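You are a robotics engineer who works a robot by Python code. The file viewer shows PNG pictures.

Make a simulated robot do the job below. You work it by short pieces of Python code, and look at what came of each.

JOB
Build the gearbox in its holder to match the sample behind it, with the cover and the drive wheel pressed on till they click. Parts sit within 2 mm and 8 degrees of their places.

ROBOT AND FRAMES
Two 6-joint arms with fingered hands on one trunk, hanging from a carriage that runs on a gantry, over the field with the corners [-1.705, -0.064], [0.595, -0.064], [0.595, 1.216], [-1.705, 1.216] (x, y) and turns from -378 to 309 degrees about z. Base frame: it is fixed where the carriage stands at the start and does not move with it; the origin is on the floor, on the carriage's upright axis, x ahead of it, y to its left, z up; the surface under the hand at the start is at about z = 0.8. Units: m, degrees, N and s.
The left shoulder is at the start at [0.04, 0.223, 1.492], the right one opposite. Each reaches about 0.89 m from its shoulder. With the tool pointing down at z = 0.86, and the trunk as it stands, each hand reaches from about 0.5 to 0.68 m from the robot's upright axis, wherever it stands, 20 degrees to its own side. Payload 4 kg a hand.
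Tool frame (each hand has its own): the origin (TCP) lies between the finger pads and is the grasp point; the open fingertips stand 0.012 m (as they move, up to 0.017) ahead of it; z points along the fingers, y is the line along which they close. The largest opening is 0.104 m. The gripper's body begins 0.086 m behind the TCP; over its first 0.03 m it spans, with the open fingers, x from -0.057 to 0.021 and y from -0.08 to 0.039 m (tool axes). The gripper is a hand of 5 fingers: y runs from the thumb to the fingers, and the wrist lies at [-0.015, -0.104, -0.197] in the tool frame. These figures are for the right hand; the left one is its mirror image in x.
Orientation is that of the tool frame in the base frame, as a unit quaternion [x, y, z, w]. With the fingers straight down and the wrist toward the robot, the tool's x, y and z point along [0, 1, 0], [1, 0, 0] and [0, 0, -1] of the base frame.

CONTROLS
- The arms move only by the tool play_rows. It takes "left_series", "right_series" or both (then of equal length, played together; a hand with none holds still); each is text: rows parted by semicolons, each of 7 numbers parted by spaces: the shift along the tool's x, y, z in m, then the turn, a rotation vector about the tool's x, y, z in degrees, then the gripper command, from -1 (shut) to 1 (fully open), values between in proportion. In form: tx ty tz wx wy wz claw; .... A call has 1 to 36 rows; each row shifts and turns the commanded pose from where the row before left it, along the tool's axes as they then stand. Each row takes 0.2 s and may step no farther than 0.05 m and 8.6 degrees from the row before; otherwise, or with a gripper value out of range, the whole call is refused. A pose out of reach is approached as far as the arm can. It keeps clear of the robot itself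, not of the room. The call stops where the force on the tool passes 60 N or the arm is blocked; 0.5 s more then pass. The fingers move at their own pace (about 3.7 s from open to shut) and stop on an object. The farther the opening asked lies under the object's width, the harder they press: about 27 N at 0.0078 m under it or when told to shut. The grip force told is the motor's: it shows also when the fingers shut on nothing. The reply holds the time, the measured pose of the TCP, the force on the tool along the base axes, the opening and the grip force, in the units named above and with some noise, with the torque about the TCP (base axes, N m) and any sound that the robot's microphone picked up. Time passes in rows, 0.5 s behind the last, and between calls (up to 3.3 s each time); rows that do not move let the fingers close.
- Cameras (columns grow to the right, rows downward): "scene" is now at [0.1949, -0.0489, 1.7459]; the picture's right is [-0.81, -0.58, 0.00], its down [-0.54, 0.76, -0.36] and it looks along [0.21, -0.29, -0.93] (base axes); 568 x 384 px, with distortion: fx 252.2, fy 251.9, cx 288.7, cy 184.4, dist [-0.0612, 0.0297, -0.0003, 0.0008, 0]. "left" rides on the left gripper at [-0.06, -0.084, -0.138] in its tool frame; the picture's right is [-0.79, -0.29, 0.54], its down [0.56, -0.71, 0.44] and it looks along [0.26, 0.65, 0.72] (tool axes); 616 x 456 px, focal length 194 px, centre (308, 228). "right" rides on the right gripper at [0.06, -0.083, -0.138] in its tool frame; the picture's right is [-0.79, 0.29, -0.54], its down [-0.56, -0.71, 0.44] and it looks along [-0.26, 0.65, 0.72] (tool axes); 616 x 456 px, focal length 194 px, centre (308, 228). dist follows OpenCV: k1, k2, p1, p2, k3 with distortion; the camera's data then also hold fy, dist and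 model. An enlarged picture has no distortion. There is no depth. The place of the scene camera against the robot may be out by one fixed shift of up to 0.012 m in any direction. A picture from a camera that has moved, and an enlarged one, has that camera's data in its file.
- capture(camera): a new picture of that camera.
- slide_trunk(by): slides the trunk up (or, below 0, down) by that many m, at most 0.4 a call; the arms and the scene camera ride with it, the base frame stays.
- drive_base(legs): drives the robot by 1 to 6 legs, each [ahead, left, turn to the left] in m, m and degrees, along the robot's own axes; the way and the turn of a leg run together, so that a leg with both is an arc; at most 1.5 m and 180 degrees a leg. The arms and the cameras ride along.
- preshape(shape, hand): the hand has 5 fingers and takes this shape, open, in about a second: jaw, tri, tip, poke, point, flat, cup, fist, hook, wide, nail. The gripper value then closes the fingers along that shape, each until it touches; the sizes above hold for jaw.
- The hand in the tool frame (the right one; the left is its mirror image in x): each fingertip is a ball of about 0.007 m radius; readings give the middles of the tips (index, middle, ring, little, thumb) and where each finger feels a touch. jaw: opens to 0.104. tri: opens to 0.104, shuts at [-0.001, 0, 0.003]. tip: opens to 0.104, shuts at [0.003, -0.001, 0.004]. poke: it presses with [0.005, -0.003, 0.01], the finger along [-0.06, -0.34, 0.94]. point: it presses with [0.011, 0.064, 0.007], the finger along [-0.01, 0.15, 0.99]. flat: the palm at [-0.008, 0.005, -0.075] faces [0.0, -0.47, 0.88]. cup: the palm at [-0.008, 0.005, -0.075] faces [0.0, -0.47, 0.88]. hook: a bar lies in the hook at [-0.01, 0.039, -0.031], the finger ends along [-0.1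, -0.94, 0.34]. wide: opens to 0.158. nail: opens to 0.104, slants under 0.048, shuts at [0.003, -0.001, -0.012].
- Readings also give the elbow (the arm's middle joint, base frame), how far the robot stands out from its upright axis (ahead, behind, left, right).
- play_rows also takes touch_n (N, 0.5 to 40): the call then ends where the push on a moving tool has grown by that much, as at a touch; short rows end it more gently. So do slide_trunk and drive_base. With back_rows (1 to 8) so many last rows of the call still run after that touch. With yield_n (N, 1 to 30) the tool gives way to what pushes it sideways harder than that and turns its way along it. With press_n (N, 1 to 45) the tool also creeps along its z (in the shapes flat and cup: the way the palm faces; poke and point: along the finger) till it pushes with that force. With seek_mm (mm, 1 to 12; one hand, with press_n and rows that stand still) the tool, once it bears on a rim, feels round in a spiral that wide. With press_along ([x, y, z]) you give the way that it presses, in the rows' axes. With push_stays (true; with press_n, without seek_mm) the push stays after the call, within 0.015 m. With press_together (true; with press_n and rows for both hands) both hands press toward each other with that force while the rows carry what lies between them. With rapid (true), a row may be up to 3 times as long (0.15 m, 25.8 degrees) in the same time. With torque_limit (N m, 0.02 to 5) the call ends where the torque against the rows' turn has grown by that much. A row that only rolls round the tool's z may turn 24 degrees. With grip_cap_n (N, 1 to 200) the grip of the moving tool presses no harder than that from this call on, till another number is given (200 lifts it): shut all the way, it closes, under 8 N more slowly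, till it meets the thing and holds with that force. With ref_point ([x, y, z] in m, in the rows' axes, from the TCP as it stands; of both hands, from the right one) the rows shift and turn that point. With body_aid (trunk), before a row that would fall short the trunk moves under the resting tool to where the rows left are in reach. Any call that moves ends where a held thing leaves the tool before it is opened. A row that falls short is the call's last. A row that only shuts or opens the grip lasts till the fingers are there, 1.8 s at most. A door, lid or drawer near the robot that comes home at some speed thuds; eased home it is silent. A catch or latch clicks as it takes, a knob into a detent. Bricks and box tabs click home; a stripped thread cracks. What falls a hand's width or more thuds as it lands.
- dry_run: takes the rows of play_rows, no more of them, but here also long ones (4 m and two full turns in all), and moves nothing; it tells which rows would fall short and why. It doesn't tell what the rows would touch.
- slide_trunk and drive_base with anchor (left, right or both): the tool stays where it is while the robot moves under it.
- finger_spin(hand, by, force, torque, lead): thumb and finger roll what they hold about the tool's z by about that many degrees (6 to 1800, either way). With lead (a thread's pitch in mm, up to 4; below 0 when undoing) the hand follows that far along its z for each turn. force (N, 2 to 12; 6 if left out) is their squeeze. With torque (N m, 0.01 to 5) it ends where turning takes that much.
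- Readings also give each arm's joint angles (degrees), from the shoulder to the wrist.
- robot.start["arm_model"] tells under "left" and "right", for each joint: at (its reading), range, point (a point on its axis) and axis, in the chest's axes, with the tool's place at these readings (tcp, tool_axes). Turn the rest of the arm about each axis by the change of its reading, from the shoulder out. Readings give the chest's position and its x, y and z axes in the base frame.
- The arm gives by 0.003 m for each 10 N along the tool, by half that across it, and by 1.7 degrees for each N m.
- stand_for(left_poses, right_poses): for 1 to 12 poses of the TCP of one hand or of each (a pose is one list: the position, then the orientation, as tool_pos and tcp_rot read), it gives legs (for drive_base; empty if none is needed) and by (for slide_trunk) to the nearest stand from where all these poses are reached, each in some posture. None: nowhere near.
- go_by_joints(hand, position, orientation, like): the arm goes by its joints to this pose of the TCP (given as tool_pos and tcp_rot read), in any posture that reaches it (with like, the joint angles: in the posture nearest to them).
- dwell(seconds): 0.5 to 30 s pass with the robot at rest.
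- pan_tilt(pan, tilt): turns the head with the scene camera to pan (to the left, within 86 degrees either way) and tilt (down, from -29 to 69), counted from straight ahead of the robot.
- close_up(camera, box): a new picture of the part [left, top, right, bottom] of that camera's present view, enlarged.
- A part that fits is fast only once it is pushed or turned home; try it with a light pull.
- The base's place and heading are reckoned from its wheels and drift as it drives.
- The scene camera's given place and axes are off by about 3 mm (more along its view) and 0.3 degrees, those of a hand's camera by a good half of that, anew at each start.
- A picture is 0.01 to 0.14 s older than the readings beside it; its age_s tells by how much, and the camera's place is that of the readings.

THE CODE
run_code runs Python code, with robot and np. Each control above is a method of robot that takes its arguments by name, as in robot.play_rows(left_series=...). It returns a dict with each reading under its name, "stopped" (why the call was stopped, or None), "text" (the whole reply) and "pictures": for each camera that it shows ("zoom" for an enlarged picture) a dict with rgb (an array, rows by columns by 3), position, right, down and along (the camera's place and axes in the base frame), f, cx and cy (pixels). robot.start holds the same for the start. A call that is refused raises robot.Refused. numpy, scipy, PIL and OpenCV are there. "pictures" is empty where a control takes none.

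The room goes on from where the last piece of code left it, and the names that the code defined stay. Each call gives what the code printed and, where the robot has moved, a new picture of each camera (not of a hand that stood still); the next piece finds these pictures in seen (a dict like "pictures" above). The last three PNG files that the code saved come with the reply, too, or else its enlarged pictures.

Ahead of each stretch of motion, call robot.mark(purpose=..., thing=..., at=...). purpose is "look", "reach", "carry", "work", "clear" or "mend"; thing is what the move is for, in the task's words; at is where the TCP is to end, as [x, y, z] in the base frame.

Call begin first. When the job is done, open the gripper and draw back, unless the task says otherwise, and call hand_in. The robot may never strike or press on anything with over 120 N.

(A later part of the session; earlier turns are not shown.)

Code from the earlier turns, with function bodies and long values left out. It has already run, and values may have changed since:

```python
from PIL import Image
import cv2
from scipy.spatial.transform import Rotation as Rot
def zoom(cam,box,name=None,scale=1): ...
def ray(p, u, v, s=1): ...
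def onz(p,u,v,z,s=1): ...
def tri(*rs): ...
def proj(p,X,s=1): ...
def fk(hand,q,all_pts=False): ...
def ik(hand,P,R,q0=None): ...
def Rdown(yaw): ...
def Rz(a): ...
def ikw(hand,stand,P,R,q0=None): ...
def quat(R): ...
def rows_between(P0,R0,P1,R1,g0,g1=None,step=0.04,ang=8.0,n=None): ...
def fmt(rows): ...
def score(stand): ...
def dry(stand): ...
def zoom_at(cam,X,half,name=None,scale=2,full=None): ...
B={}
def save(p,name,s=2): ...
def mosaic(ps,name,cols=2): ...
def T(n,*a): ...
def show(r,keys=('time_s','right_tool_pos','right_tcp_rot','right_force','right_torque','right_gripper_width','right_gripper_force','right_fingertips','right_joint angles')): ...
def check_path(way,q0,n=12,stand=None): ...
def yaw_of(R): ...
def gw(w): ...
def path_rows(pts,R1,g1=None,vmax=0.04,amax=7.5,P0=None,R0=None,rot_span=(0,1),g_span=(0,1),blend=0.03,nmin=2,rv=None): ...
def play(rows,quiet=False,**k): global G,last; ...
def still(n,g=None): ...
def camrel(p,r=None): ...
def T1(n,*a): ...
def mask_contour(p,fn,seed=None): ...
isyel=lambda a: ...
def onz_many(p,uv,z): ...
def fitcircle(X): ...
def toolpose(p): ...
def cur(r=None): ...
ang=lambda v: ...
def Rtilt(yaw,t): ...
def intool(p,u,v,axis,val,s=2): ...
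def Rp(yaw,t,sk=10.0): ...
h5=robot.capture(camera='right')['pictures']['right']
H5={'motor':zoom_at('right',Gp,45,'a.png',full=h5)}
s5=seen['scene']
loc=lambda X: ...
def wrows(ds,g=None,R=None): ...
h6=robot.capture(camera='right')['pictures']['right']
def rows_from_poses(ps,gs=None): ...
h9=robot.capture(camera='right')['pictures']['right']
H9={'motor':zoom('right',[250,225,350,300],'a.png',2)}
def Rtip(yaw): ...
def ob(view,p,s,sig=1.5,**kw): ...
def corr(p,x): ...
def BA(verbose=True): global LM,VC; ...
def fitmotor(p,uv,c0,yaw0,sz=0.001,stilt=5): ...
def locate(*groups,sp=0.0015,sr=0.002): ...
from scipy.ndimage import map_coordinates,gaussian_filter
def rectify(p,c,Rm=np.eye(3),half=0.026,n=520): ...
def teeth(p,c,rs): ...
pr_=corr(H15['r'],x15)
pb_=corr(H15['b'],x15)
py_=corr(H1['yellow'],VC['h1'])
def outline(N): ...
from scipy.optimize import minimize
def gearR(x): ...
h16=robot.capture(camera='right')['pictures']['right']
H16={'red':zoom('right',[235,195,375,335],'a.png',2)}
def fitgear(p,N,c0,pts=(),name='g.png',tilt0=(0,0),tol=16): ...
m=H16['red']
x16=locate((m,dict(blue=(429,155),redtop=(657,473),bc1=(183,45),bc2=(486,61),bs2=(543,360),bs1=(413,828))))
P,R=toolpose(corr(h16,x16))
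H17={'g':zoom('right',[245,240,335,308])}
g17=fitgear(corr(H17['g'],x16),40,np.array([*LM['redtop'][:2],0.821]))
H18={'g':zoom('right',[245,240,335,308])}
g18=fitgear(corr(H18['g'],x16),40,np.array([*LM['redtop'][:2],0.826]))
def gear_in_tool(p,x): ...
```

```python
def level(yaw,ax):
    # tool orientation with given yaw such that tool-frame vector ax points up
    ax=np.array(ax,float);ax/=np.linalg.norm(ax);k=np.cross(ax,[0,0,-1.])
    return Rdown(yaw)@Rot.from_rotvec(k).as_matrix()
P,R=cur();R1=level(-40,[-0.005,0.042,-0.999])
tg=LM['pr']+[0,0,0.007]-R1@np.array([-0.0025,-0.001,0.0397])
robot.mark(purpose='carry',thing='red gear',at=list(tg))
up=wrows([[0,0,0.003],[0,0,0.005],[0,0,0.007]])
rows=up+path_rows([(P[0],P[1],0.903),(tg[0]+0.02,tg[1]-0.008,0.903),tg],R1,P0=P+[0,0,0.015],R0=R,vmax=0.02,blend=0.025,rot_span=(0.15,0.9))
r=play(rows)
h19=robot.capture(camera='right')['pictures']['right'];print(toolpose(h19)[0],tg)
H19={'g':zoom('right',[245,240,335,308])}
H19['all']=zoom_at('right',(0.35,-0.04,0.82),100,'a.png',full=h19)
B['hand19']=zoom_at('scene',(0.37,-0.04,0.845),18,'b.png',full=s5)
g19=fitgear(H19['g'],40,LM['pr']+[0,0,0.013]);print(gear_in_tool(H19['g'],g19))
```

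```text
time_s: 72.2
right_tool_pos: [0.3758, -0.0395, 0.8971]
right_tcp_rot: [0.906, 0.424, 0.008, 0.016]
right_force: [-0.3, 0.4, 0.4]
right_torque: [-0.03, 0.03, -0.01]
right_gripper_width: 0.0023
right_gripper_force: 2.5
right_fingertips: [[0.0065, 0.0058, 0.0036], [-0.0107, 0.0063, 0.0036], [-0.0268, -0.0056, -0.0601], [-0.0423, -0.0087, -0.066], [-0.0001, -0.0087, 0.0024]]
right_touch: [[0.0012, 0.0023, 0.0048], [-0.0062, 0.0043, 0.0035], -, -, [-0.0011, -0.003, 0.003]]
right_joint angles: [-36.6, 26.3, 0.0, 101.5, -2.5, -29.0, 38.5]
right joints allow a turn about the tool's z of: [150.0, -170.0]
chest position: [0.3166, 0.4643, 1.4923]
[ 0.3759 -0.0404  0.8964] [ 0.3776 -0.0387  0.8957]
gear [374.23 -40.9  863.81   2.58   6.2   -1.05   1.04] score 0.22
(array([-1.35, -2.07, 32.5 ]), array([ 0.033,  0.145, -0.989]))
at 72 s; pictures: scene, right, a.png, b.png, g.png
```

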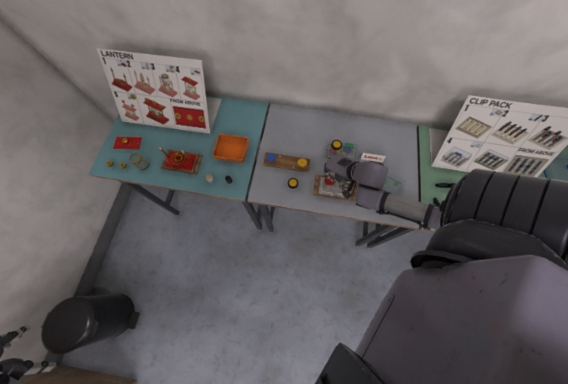

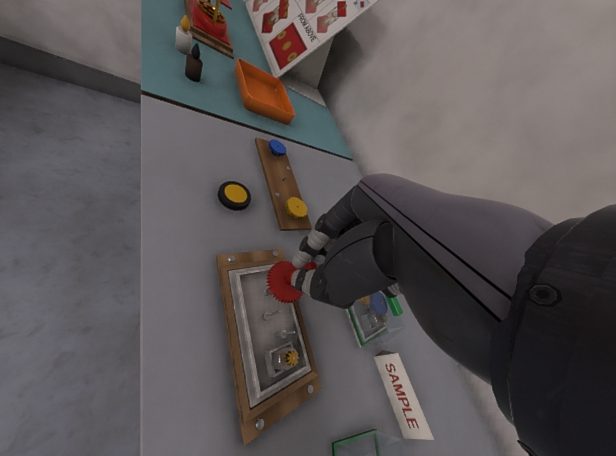

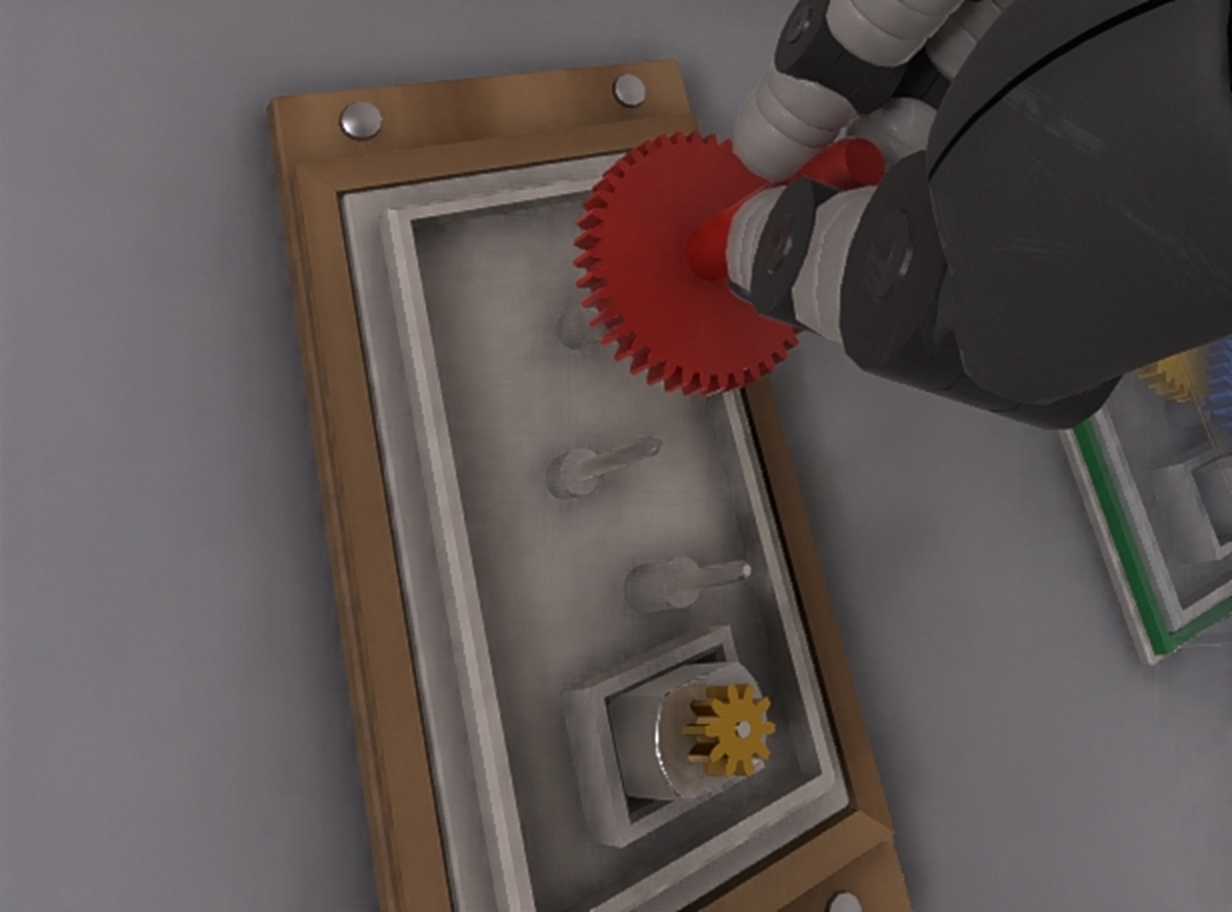

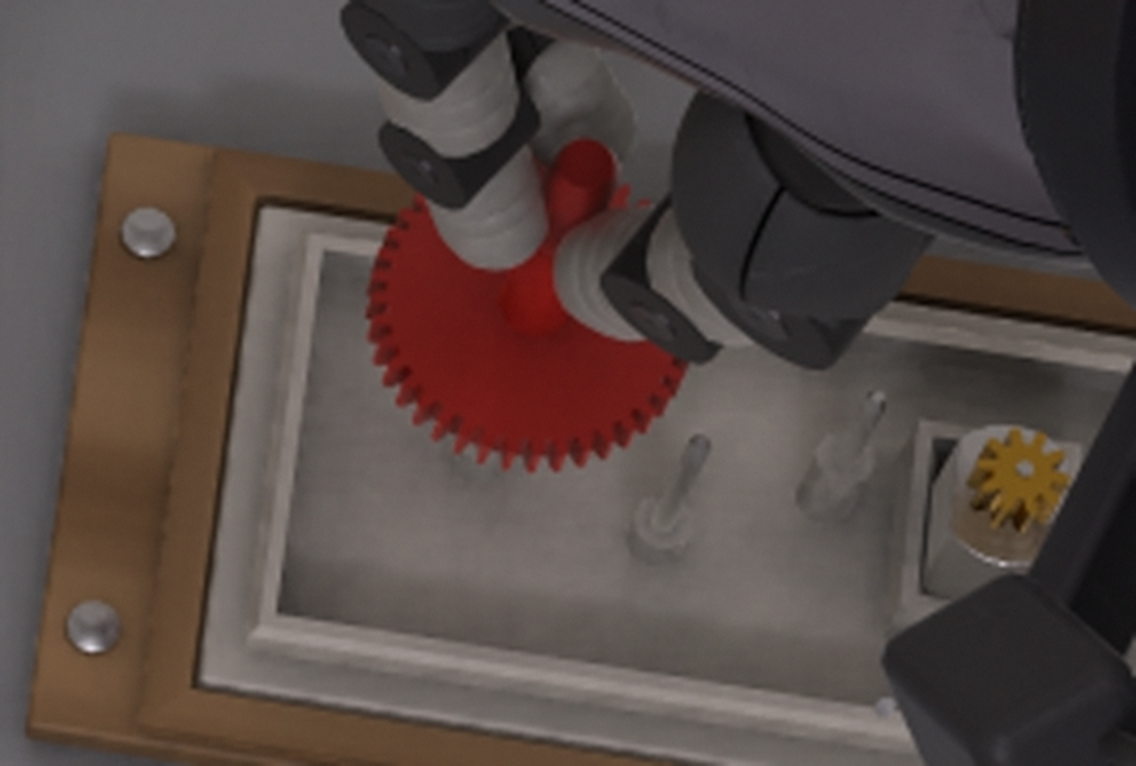

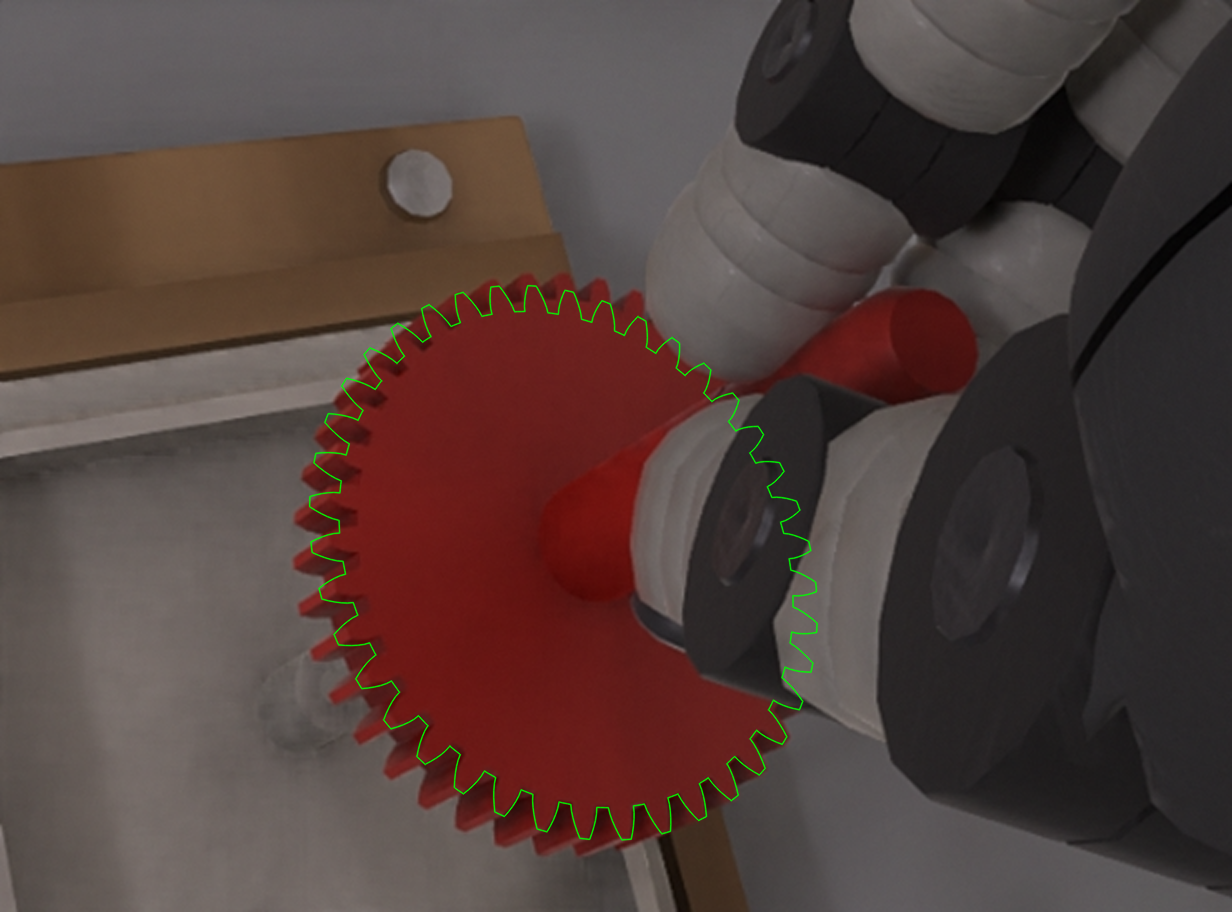

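```python
def refine(p,N,x0,name=None,tol=14,free=(0,1,2,3,4,5,6)):
    Q,nr=outline(N);a=p['rgb'].astype(float);rin=(N/2-3)*1e-3;c0=x0[:3]*1e-3
    th=np.linspace(0,2*np.pi,90);uv=proj(p,np.c_[rin*np.cos(th),rin*np.sin(th),0*th]+c0)
    col=np.array([map_coordinates(a[...,k],[uv[:,1],uv[:,0]],order=1) for k in range(3)]).T;sat=col.max(1)-col.min(1)
    col=np.median(col[sat>0.8*np.percentile(sat,90)],0)
    Lk=1/(1+np.exp(np.clip((np.linalg.norm(a-col,axis=2)-tol)/3,-30,30)))
    ppm=p['f']/np.linalg.norm(c0-p['position'])*1e-3;free=list(free);x=np.array(x0,float)
    def cost(y,I,d):
        x[free]=y;Rm=gearR(x);c=x[:3]*1e-3;Qe=Q-nr*x[6]*1e-4
        ui=proj(p,(Qe-nr*d)@Rm.T+c);uo=proj(p,(Qe+nr*d)@Rm.T+c)
        return -(map_coordinates(I,[ui[:,1],ui[:,0]],order=1)-map_coordinates(I,[uo[:,1],uo[:,0]],order=1)).sum()
    y=x[free].copy();k=len(free)
    for sg,d in((0.3,0.00035),(0.15,0.0002),(0.15,0.0002)):
        s=minimize(cost,y,args=(gaussian_filter(Lk,sg*ppm),d),method='Nelder-Mead',options=dict(initial_simplex=y+np.r_[np.zeros((1,k)),np.eye(k)*0.25],xatol=2e-3,fatol=1e-3,maxiter=2500));y=s.x
    x[free]=y
    if name:
        im=cv2.resize(p['rgb'],None,fx=2,fy=2,interpolation=cv2.INTER_CUBIC)
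        cv2.polylines(im,[(proj(p,Q@gearR(x).T+x[:3]*1e-3,2)*16).round().astype(np.int32)],True,(0,255,0),1,cv2.LINE_AA,4);Image.fromarray(im).save(name)
    print('gear',x.round(2),'score',round(-s.fun/len(Q),2));return x
def carry_pose(x,pa,pb):
    Pa,Ra=toolpose(pa);Pb,Rb=toolpose(pb);D=Rb@Ra.T;Rm=D@gearR(x);z=Rm[:,2]
    t=np.array([-z[1],z[0],0]);Rr=Rot.from_rotvec(-t).as_matrix()@Rm
    return np.r_[(Pb+D@(x[:3]*1e-3-Pa))*1e3,np.degrees(t[:2]),ang(Rr[:,0]),x[6]]
m=H19['all']
x19=locate((m,dict(sc2=(362,119),sc1=(630,89),plPP=(341,194),rPP=(412,221),py=(656,444),pb=(746,570),kPM=(729,625),kPP=(589,687),kMP=(620,845),rMM=(822,773),plMM=(849,805))))
xs19=locate((B['hand19'],dict(sc1=(148,232),sc2=(93,627),plPM=(259,206),plPP=(198,685),rPM=(323,252),rPP=(277,612),py=(700,441),pb=(877,398),kPM=(918,420))),sp=0.003,sr=0.001)
ch=corr(H19['g'],x19);cs=corr(B['hand19'],xs19)
g=refine(ch,40,carry_pose(g18,corr(H18['g'],x16),ch),'g.png',tol=12)
gs=refine(cs,40,g,'b.png',free=(0,1,6),tol=12)
def rayto(p,X):d=X-p['position'];return p['position'],d/np.linalg.norm(d)
C,res=tri(rayto(ch,g[:3]*1e-3),rayto(cs,gs[:3]*1e-3));print('disc',C,res)
Tp,res=tri(ray(ch,932,341,2),ray(cs,584,163,2));print('top',Tp,res)
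print('motor',tri(ray(corr(m,x19),744,729,2),ray(cs,1025,467,2)))
gc=carry_pose(g18,corr(H18['g'],x16),ch);Cb=ch['position']+(gc[:3]*1e-3-ch['position'])*1.0038
print(gc,'disc by size',Cb,'top',onz(ch,932,341,Cb[2]+0.044,2),'pin',LM['pr'])
```

```text
corr [1.82 0.39 0.98] [ 0.06 -0.04  0.09] res [-0.8 -0.4 -0.5 -0.4  0.3  0.9 -0.1 -0.1  1.2 -0.7  0.  -0.1 -0.6 -0.3 -0.2  0.6  1.1  0.8 -1.  -0.  -0.3 -1.1]
corr [-0.45  0.25  1.22] [-0.01 -0.    0.  ] res [-1.1  0.8 -0.7  0.8  0.5 -0.3  0.4 -0.2  0.4 -1.7  0.3  0.4  0.7  0.2 -0.3 -0.  -0.6  0.2]
gear [376.56 -42.1  863.96   0.7    0.65   7.18   0.81] score 0.37
gear [376.56 -42.39 863.96   0.7    0.65   7.18   1.16] score 0.24
disc [ 0.3766 -0.0425  0.8636] [np.float64(0.00011083888759879105), np.float64(0.00011083888759884442)]
top [ 0.3772 -0.0435  0.9066] [np.float64(0.00013932310328347488), np.float64(0.00013932310328344496)]
motor (array([ 0.3092, -0.0387,  0.8443]), [np.float64(1.054653360899735e-05), np.float64(1.0546533608991796e-05)])
[376.5803 -41.9847 864.1911   0.5304   0.5267   7.4211   0.9839] disc by size [ 0.3767 -0.0424  0.8636] top [ 0.3771 -0.0426  0.9076] pin [ 0.3763 -0.0412  0.849 ]
at 72 s; pictures: g.png, b.png
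```

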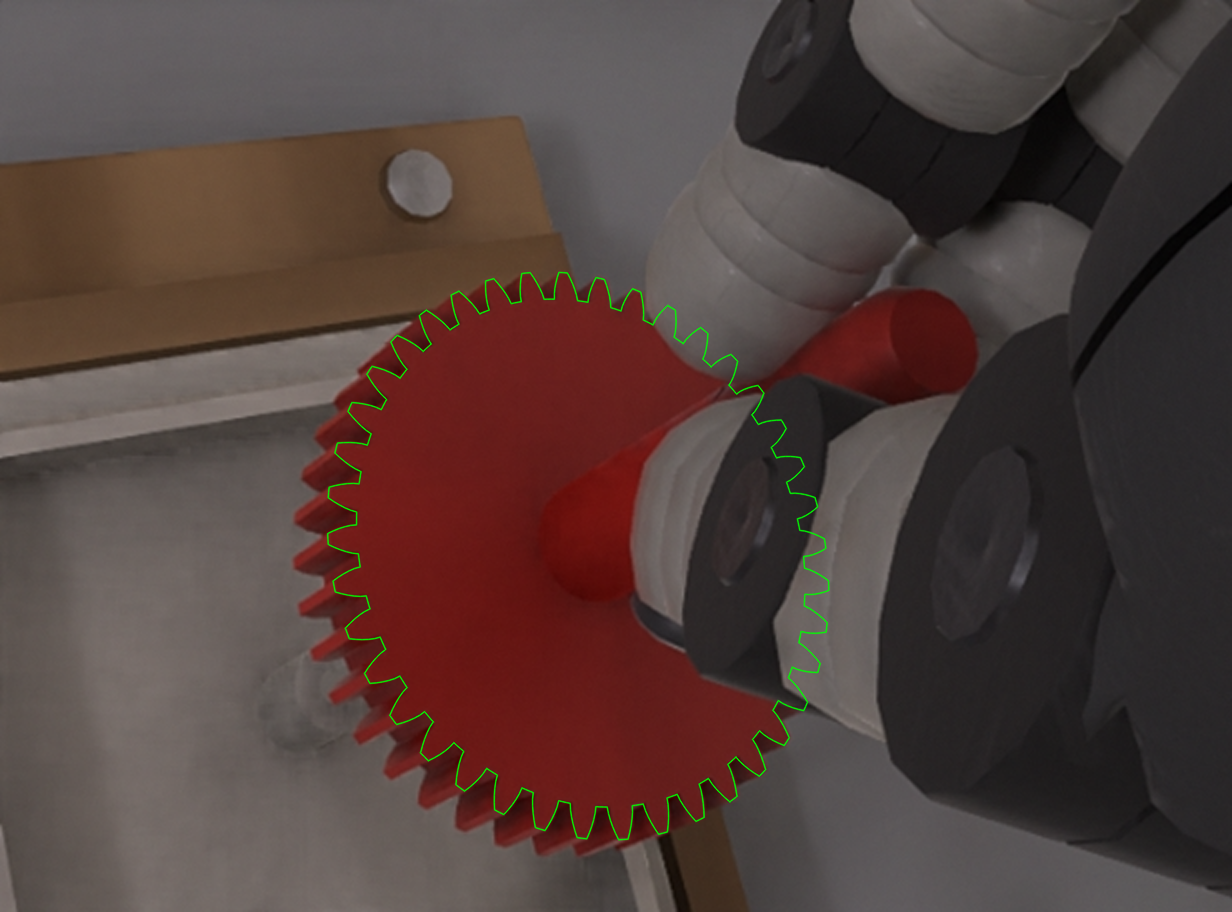

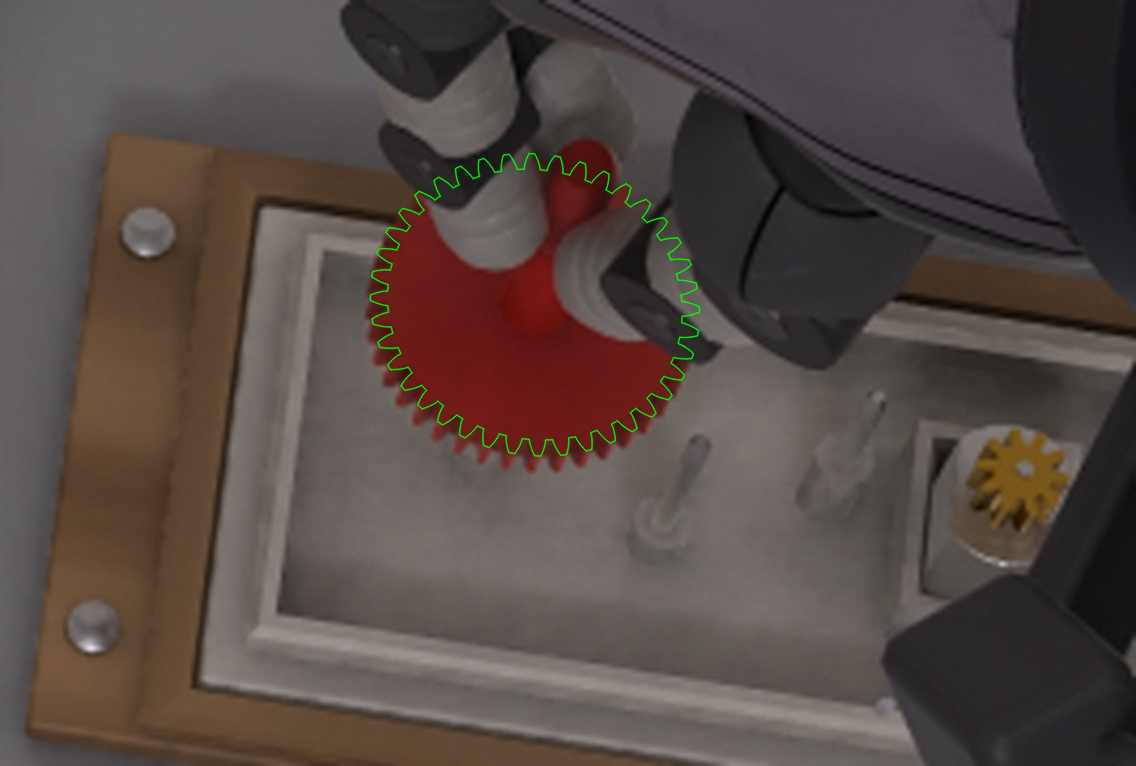

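```python
def track(pold,pnew,names,w=11,sr=14):
    """pold: corrected picture; finds the landmarks in pnew by a warped template; returns scale-2 pixel positions"""
    out={};go=cv2.cvtColor(pold['rgb'],cv2.COLOR_RGB2GRAY).astype(np.float32);gn=cv2.cvtColor(pnew['rgb'],cv2.COLOR_RGB2GRAY).astype(np.float32)
    for n in names:
        X=LM[n]+np.array([[0,0,0],[0.002,0,0],[0,0.002,0]]);a=proj(pold,X);b=proj(pnew,X)
        if not(w<b[0,0]<gn.shape[1]-w and w<b[0,1]<gn.shape[0]-w):continue
        M=cv2.getAffineTransform(a.astype(np.float32),(b-b[0]+w).astype(np.float32));T_=cv2.warpAffine(go,M,(2*w+1,2*w+1),flags=cv2.INTER_CUBIC,borderMode=cv2.BORDER_REPLICATE)
        S=cv2.getRectSubPix(gn,(2*(w+sr)+1,)*2,tuple(map(float,b[0])));Cc=cv2.matchTemplate(S,T_,cv2.TM_CCOEFF_NORMED)
        j,i=np.unravel_index(Cc.argmax(),Cc.shape)
        if Cc.max()<0.75 or not(0<i<2*sr and 0<j<2*sr):continue
        sub=lambda l,c,r:0.5*(l-r)/(l-2*c+r)
        out[n]=(b[0]+[i-sr+sub(*Cc[j,i-1:i+2]),j-sr+sub(*Cc[j-1:j+2,i])]+0.5)*2-0.5
    return out
robot.mark(purpose='carry',thing='red gear',at=[0.3775,-0.039,0.862])
r=play(wrows([[-0.0002,0.0011,-0.002],[0,0,-0.003],[0,0,-0.002]]),quiet=True)
h20=robot.capture(camera='right')['pictures']['right']
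H20={'g':zoom('right',[245,240,335,308])};H20['all']=zoom_at('right',(0.35,-0.04,0.82),100,full=h20)
NM=['sc2','sc1','plPP','rPP','py','pb','kPM','kPP','kMP','rMM','plMM']
tk=track(corr(H19['all'],x19),H20['all'],NM);print(list(tk))
x20=locate((H20['all'],tk));ch2=corr(H20['g'],x20)
g20=refine(ch2,40,carry_pose(g,ch,ch2),tol=12)
print('shift',toolpose(ch2)[0]-toolpose(ch)[0],'disc',C+(g20-g)[:3]*1e-3,C+(carry_pose(g,ch,ch2)-g)[:3]*1e-3)
```

```text
['sc2', 'sc1', 'plPP', 'rPP', 'py', 'pb', 'kPM', 'kPP', 'kMP', 'rMM', 'plMM']
corr [ 0.5  -0.02  0.34] [ 0.01 -0.02  0.01] res [-0.1  0.1 -0.1  0.  -0.1  0.1 -0.2  0.1  0.1 -0.1  0.8  0.3 -0.1  0.1 -0.2 -0.3 -0.3  0.  -0.  -0.1 -0.2 -0.1]
gear [376.61 -41.74 857.83   0.59   0.69   7.2    0.82] score 0.38
shift [ 0.0001  0.0004 -0.0062] disc [ 0.3766 -0.0421  0.8574] [ 0.3766 -0.0421  0.8574]
at 73 s; pictures: scene, right, 276_zoom.png, 277_zoom.png
```

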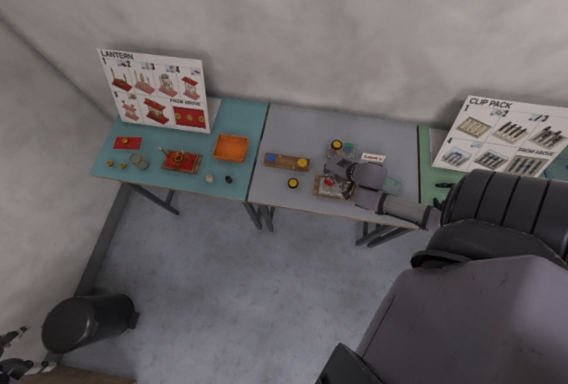

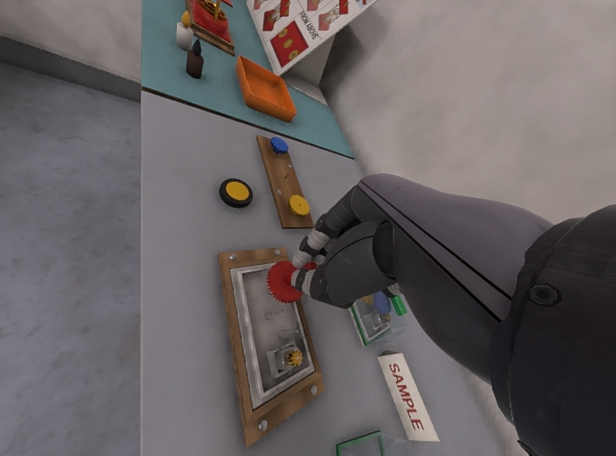

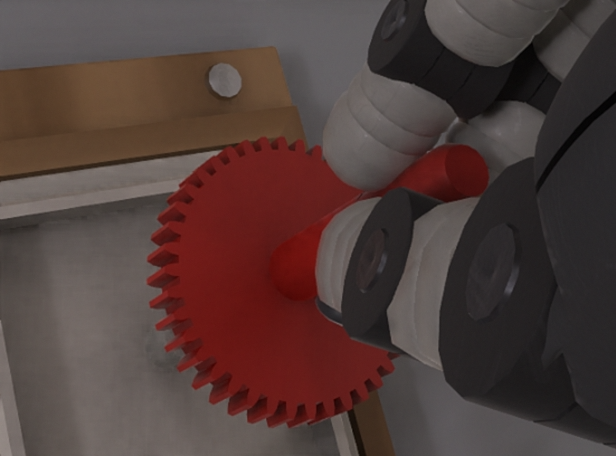

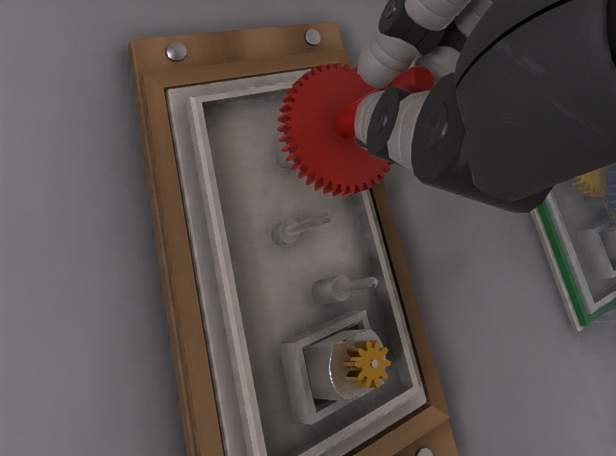

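```python
r=play(wrows([[-0.0002,0.0008,-0.0005],[0,0,-0.0015],[0,0,-0.0015],[0,0,-0.0015],[0,0,-0.0015]]),touch_n=2.5)
def relook(pall_old,g_old,pg_old,N,box,names,centre=(0.35,-0.04,0.82),half=100,tol=12,name='g.png'):
    h=robot.capture(camera='right')['pictures']['right']
    pg=zoom('right',box);pall=zoom_at('right',centre,half,full=h)
    x=locate((pall,track(pall_old,pall,names)));pg=corr(pg,x);pall=corr(pall,x)
    g0=carry_pose(g_old,pg_old,pg);print('if fixed in hand',g0.round(2))
    return pall,refine(pg,N,g0,name,tol=tol),pg
pall,g21,pg=relook(corr(H20['all'],x20),g20,ch2,40,[245,240,335,308],NM)
```

```text
time_s: 74.6
right_tool_pos: [0.376, -0.0383, 0.8826]
right_tcp_rot: [0.906, 0.424, 0.007, 0.016]
right_force: [0.3, 0.0, -0.3]
right_torque: [-0.02, 0.0, -0.01]
right_gripper_width: 0.0023
right_gripper_force: 2.9
right_fingertips: [[0.0065, 0.0058, 0.0036], [-0.0107, 0.0063, 0.0036], [-0.0268, -0.0056, -0.0601], [-0.0423, -0.0087, -0.066], [-0.0001, -0.0087, 0.0024]]
right_touch: [[0.0021, 0.003, 0.0049], [-0.0058, 0.0035, 0.0036], -, -, [-0.0014, -0.0035, 0.0028]]
right_joint angles: [-35.3, 24.6, 0.0, 98.7, -2.8, -27.4, 36.9]
right joints allow a turn about the tool's z of: [160.0, -180.0]
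chest position: [0.3167, 0.4643, 1.4923]
corr [ 0.81 -0.1   0.2 ] [ 0.04 -0.03  0.02] res [-0.2 -0.1 -0.2  0.1  0.  -0.  -0.1 -0.   1.6 -0.3 -0.5  0.4 -0.4  0.4  0.3 -0.4 -0.3 -0.1 -0.4 -0.1]
if fixed in hand [376.09 -39.98 850.73   0.5    0.72   7.18   0.82]
gear [376.28 -40.51 850.7   -0.53   0.44   7.05   0.96] score 0.38
at 75 s; pictures: scene, right, g.png
```

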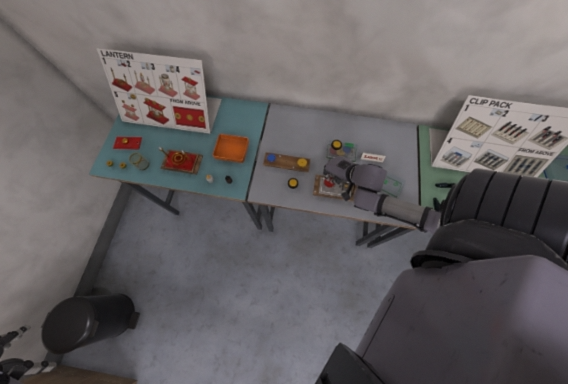

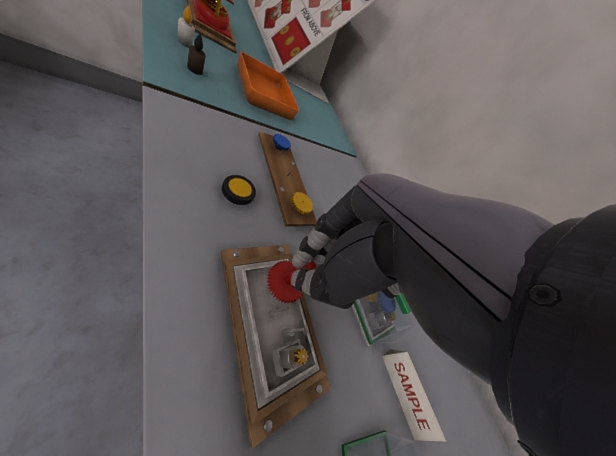

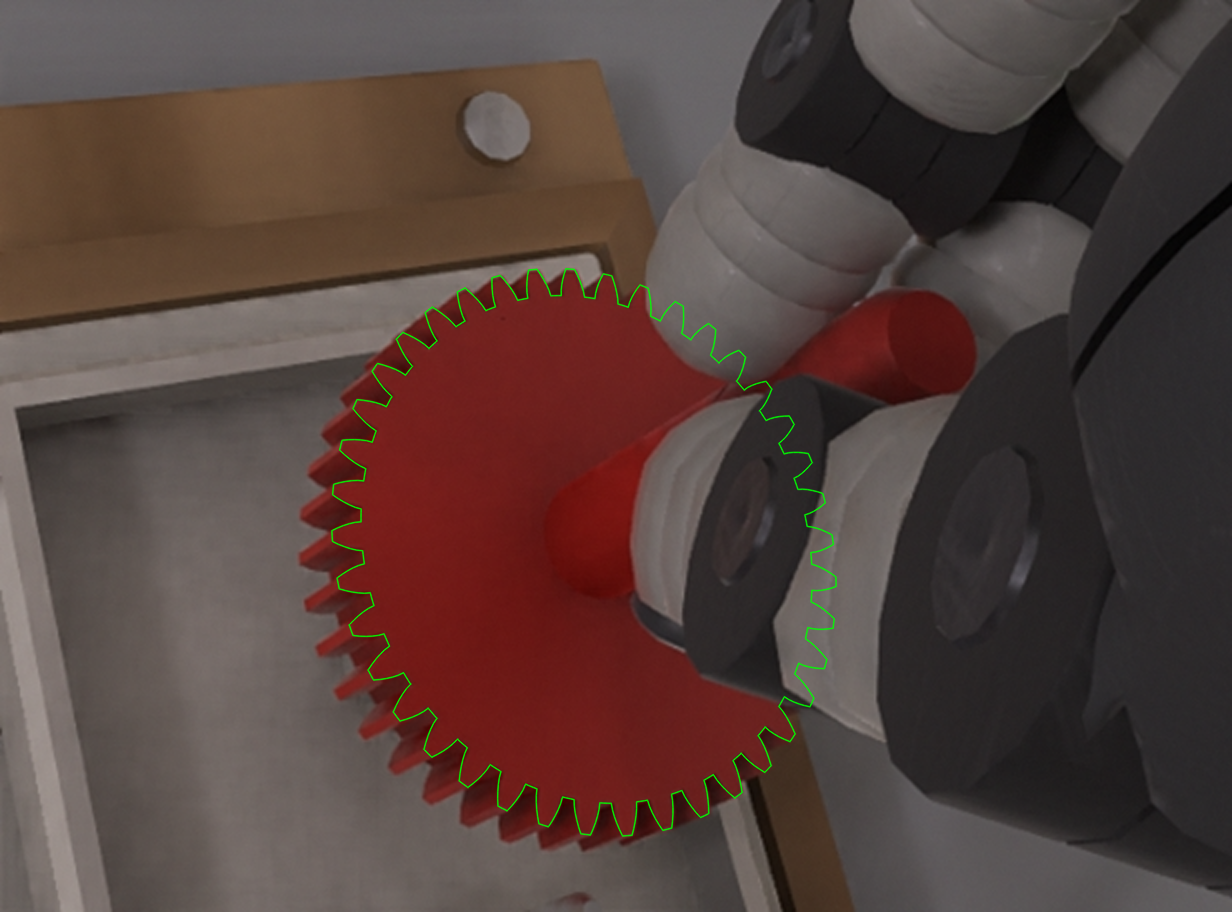

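```python
r=play(wrows([[0,-0.0005,-0.003]]+[[0,0,-0.004]]*4+[[0,0,-0.0025],[0,0,-0.0015],[0,0,-0.001]]),touch_n=2.5)
pall,g22,pg=relook(pall,g21,pg,40,[245,240,335,308],NM)
```

```text
time_s: 76.6
right_tool_pos: [0.377, -0.039, 0.8597]
right_tcp_rot: [0.906, 0.424, 0.007, 0.016]
right_force: [-0.4, 0.3, 0.2]
right_torque: [-0.02, 0.03, 0.01]
right_gripper_width: 0.0023
right_gripper_force: 2.8
right_fingertips: [[0.0065, 0.0058, 0.0036], [-0.0107, 0.0063, 0.0036], [-0.0268, -0.0056, -0.0601], [-0.0423, -0.0087, -0.066], [-0.0001, -0.0087, 0.0024]]
right_touch: [[0.0015, 0.0024, 0.0041], [-0.0057, 0.0042, 0.0033], -, -, [-0.0015, -0.0038, 0.003]]
right_joint angles: [-32.7, 22.3, 0.0, 93.3, -2.6, -24.2, 34.3]
right joints allow a turn about the tool's z of: [160.0, -180.0]
chest position: [0.3167, 0.4643, 1.4923]
corr [ 0.73 -0.77  0.9 ] [0.   0.03 0.04] res [-0.2  0.2  0.1  0.2  0.   0.3 -0.1  0.9  9.2 -1.9 -0.4  0.1 -0.5  0.1 -1.4  0.6  0.5 -0.6 -0.5  0.1]
if fixed in hand [376.53 -41.06 827.44  -0.39   0.44   7.06   0.96]
gear [376.42 -40.88 827.11   0.24   0.79   6.96   1.04] score 0.36
at 77 s; pictures: scene, right, g.png
```

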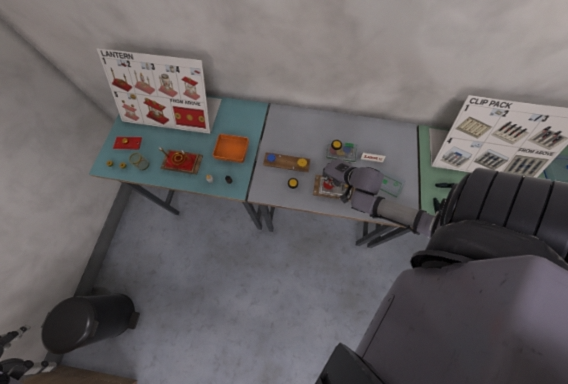

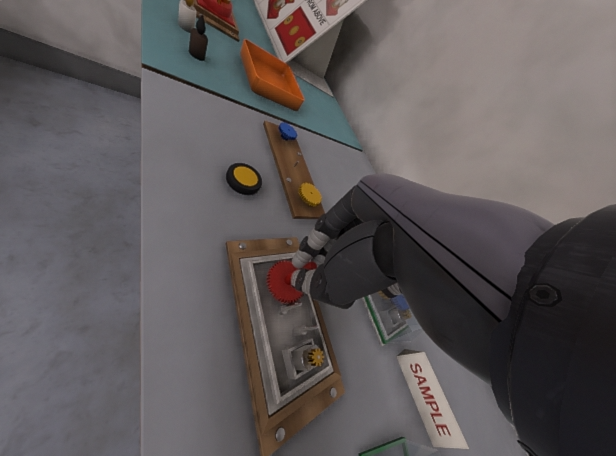

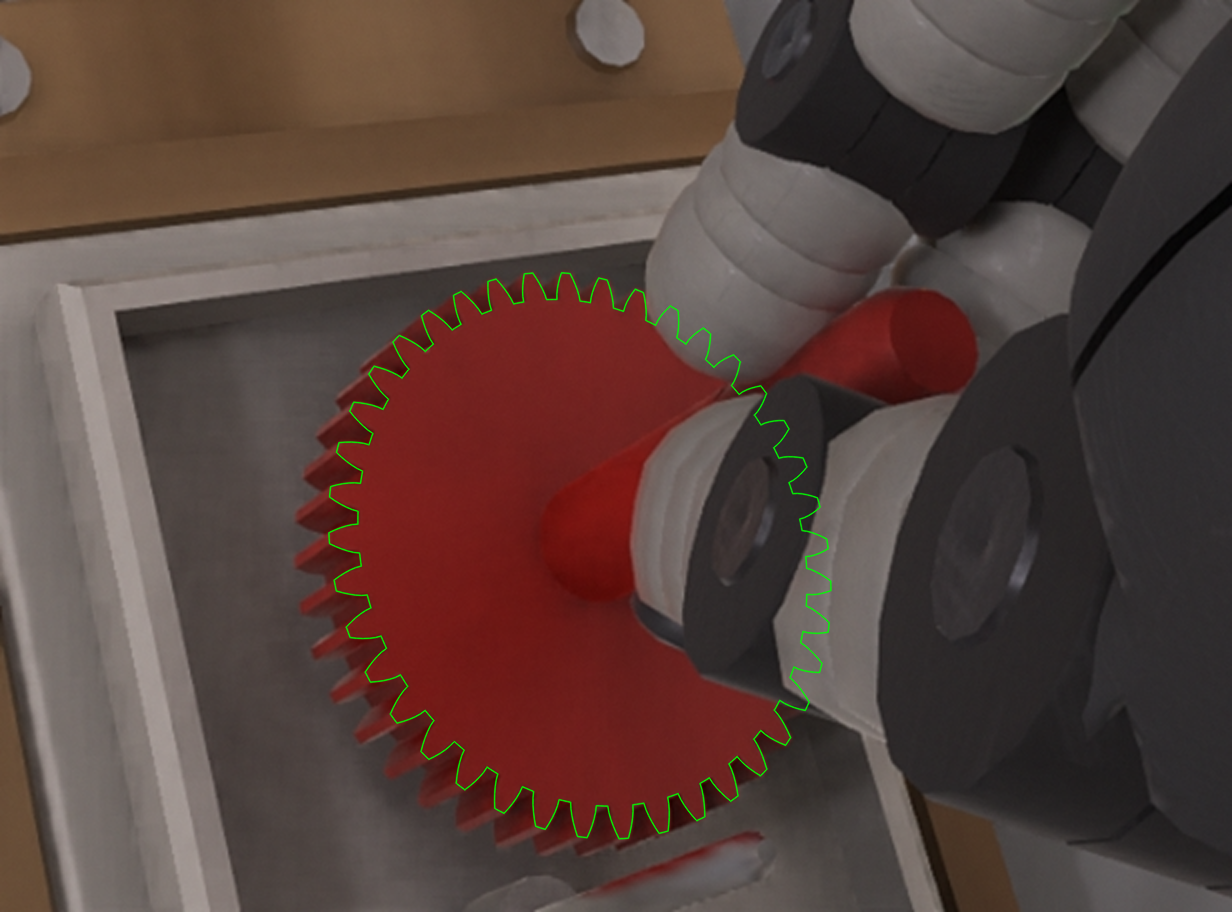

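```python
c5=corr(H5['board'],VC['h5'])
print('blue pinion teeth',[((onz(c5,u,v,0.8102,2)-LM['blue'])[:2]*1e3).round(1) for u,v in[(414,413),(441,419),(468,415)]],[round(ang(onz(c5,u,v,0.8102,2)-LM['blue']),1) for u,v in[(414,413),(441,419),(468,415)]])
P,R=cur()
robot.mark(purpose='clear',thing='red gear',at=[P[0],P[1],0.89])
r=play(still(2,gw(0.018))+wrows([[0,0,0.005],[0,0,0.012],[0,0,0.013]],gw(0.018)),quiet=True)
h=robot.capture(camera='right')['pictures']['right']
pa_=zoom_at('right',(0.35,-0.04,0.82),100,full=h);x=locate((pa_,track(corr(H19['all'],x19),pa_,NM)))
pr2=corr(zoom_at('right',(0.3763,-0.0412,0.826),40,full=h),x)
gred=refine(pr2,40,g22-[0,0,1,0,0,0,0],'b.png',tol=12)
TG=np.array([-0.001,-0.001,0.0035])
R1=Rdown(-106.8);tg=LM['yellow']+[0,0,0.022]-R1@TG
P,R=cur()
rows=path_rows([(0.46,-0.097,0.892),(tg[0],tg[1],0.875),tg],R1,gw(0.052),vmax=0.03,rot_span=(0,0.85),g_span=(0.1,0.5))
print(robot.dry_run(right_series=fmt(rows))['text'])
robot.mark(purpose='reach',thing='yellow gear',at=list(tg))
r=play(rows)
h23=robot.capture(camera='right')['pictures']['right'];print(toolpose(h23)[0],tg)
H23={'all':zoom_at('right',(0.53,-0.115,0.82),125,'a.png',full=h23)}
```

```text
blue pinion teeth [array([-0.2,  6.5]), array([-3.3,  5.5]), array([-5.6,  3.1])] [np.float64(91.7), np.float64(120.7), np.float64(151.2)]
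corr [ 1.25 -0.07  0.68] [ 0.01 -0.02  0.03] res [ 0.   0.1  0.   0.1 -0.2  0.  -0.2  0.   1.  -0.4 -0.2  0.4 -0.4 -0.  -0.   0.1 -0.  -0.3 -0.1 -0.1]
gear [376.26 -40.56 826.91   0.02   0.24   4.54   1.64] score 0.49
every row is in reach
right fingertips at the last pose, as now bent (base frame): [[0.495, -0.137, 0.847], [0.479, -0.132, 0.848], [0.47, -0.105, 0.907], [0.456, -0.098, 0.913], [0.498, -0.103, 0.848]]
time_s: 82.4
right_tool_pos: [0.4935, -0.1198, 0.8509]
right_tcp_rot: [0.989, -0.145, 0.004, 0.004]
right_force: [-0.7, 0.2, -0.2]
right_torque: [-0.02, 0.0, 0.0]
right_gripper_width: 0.0512
right_gripper_force: 0.1
right_fingertips: [[0.0086, 0.0328, 0.0038], [-0.0096, 0.0335, 0.0044], [-0.0261, -0.007, -0.0557], [-0.0419, -0.0096, -0.0623], [0.0003, -0.0346, 0.003]]
right_joint angles: [4.3, 8.5, 0.0, 63.0, -31.7, -64.0, 94.1]
right joints allow a turn about the tool's z of: [70.0, -160.0]
chest position: [0.3167, 0.4643, 1.4923]
[ 0.4946 -0.1176  0.8524] [ 0.4928 -0.119   0.8508]
at 82 s; pictures: scene, right, b.png, a.png
```

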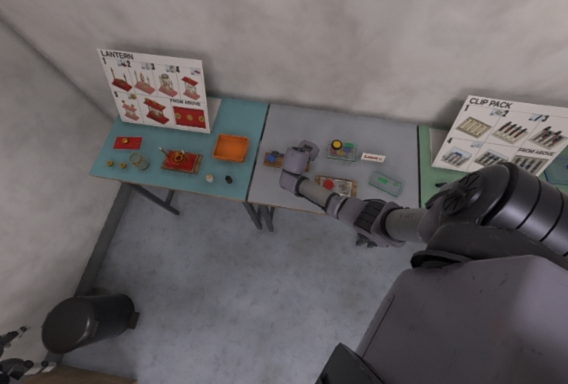

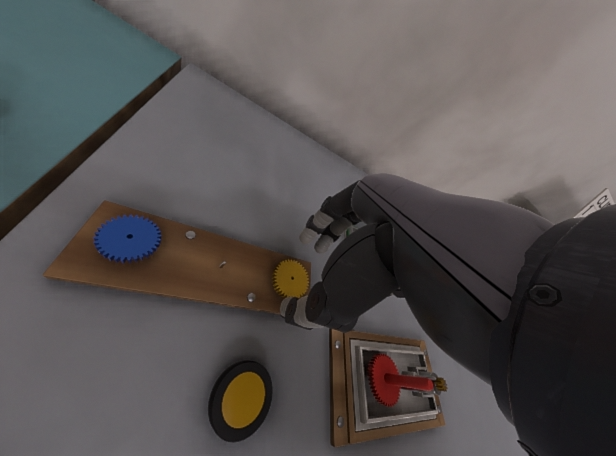

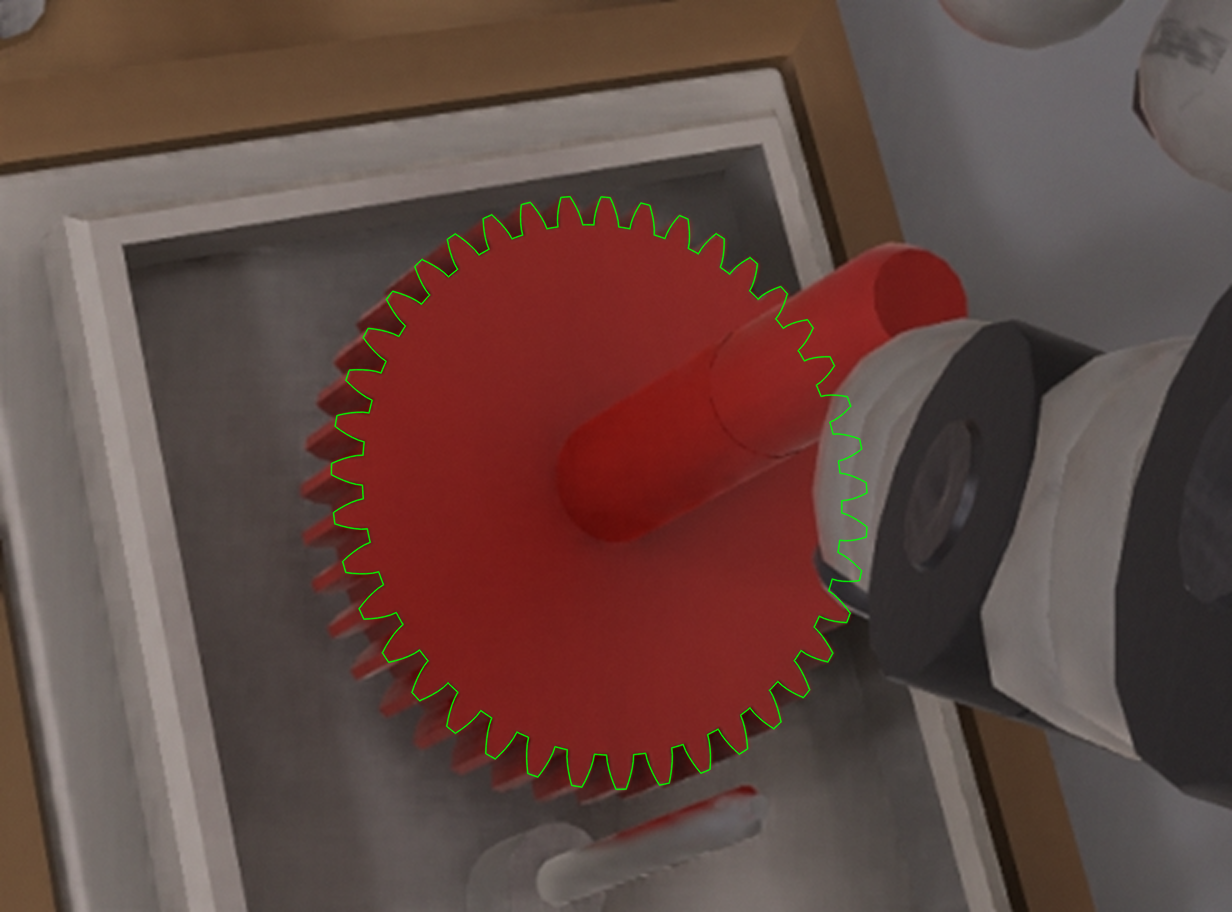

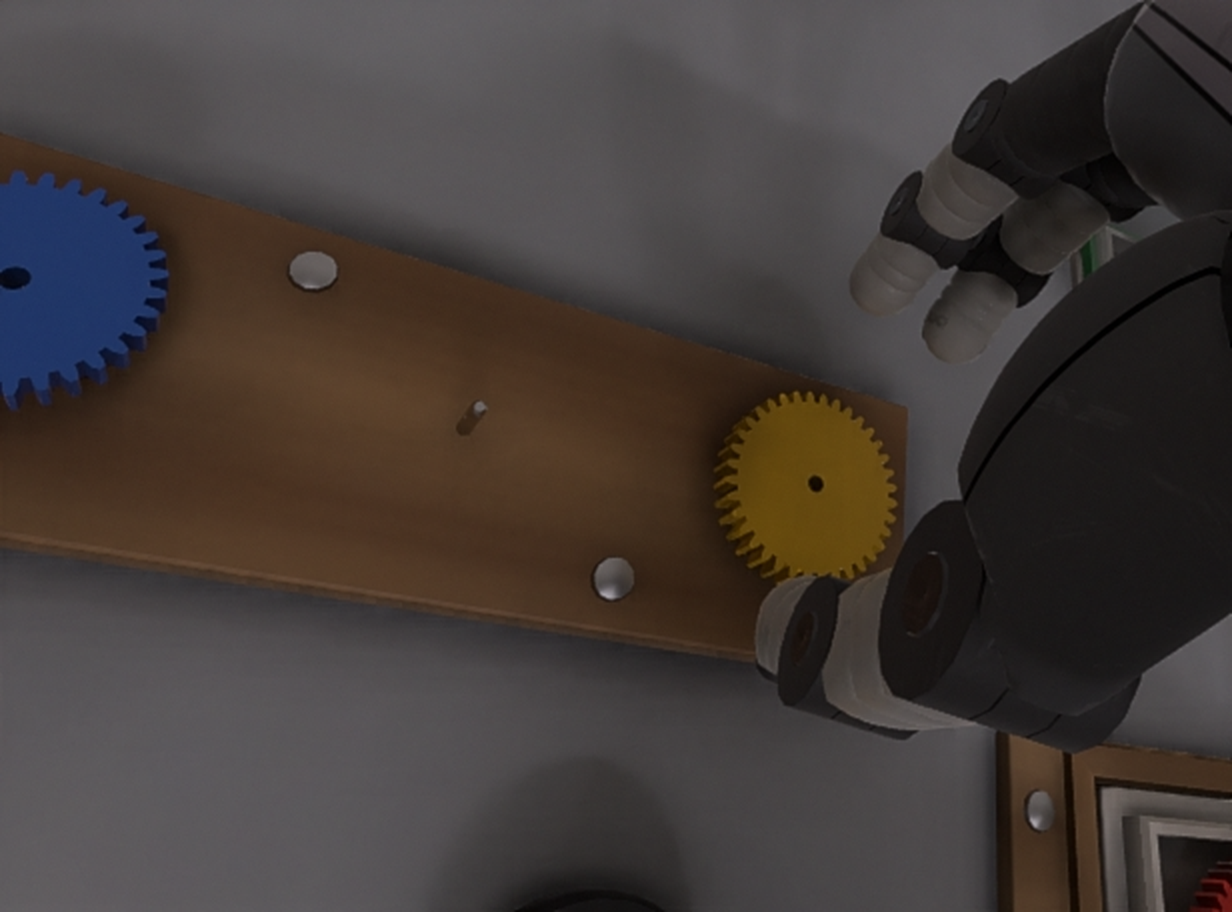

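```python
m=H23['all']
x23=locate((m,dict(blue=(14,278),yellow=(816,484),bc3=(907,407),bs2=(313,270),bs1=(614,578),sc1=(1042,810),plPM=(1101,787),rPM=(1158,836))))
P,R=toolpose(corr(h23,x23));print(P,yaw_of(R),R[:,2])
tk=track(corr(h5,VC['h5']),h6,['blue','redtop','bc1','bc2','bs2'],w=5,sr=4);print(list(tk))
x6=locate((h6,tk));P6,R6=toolpose(corr(h6,x6));print('index touch z',P6+R6@[0.0029,0.0208,0.0119])
P9,R9=toolpose(h9);X=P9+R9@[0.0026,-0.0317,0.0122];print('thumb touch px',proj(H9['motor'],X,2),X,h9['position'])
H23['red']=zoom('right',[320,320,460,450],'a.png',2)
```

```text
corr [ 0.47 -0.84 -0.89] [-0.02 -0.04  0.07] res [-0.2 -0.1  0.2  0.6  0.4  0.3  0.3  0.   0.   0.4 -0.2  1.2 -0.9 -0.6  0.1 -1.3]
[ 0.4953 -0.1186  0.8515] -106.52311650634118 [ 0.0053 -0.0059 -1.    ]
['blue', 'redtop', 'bc1', 'bc2', 'bs2']
corr [ 0.53 -0.32  0.73] [-0.01 -0.01  0.01] res [ 0.3 -0.2 -0.  -0.3  0.2 -0.4 -1.5  1.   0.1 -0.1]
index touch z [ 0.5369 -0.0059  0.8013]
thumb touch px [[390.8131 968.8443]] [0.5365 0.0133 0.8007] [0.5136 0.1805 0.799 ]
at 82 s; pictures: a.png
```

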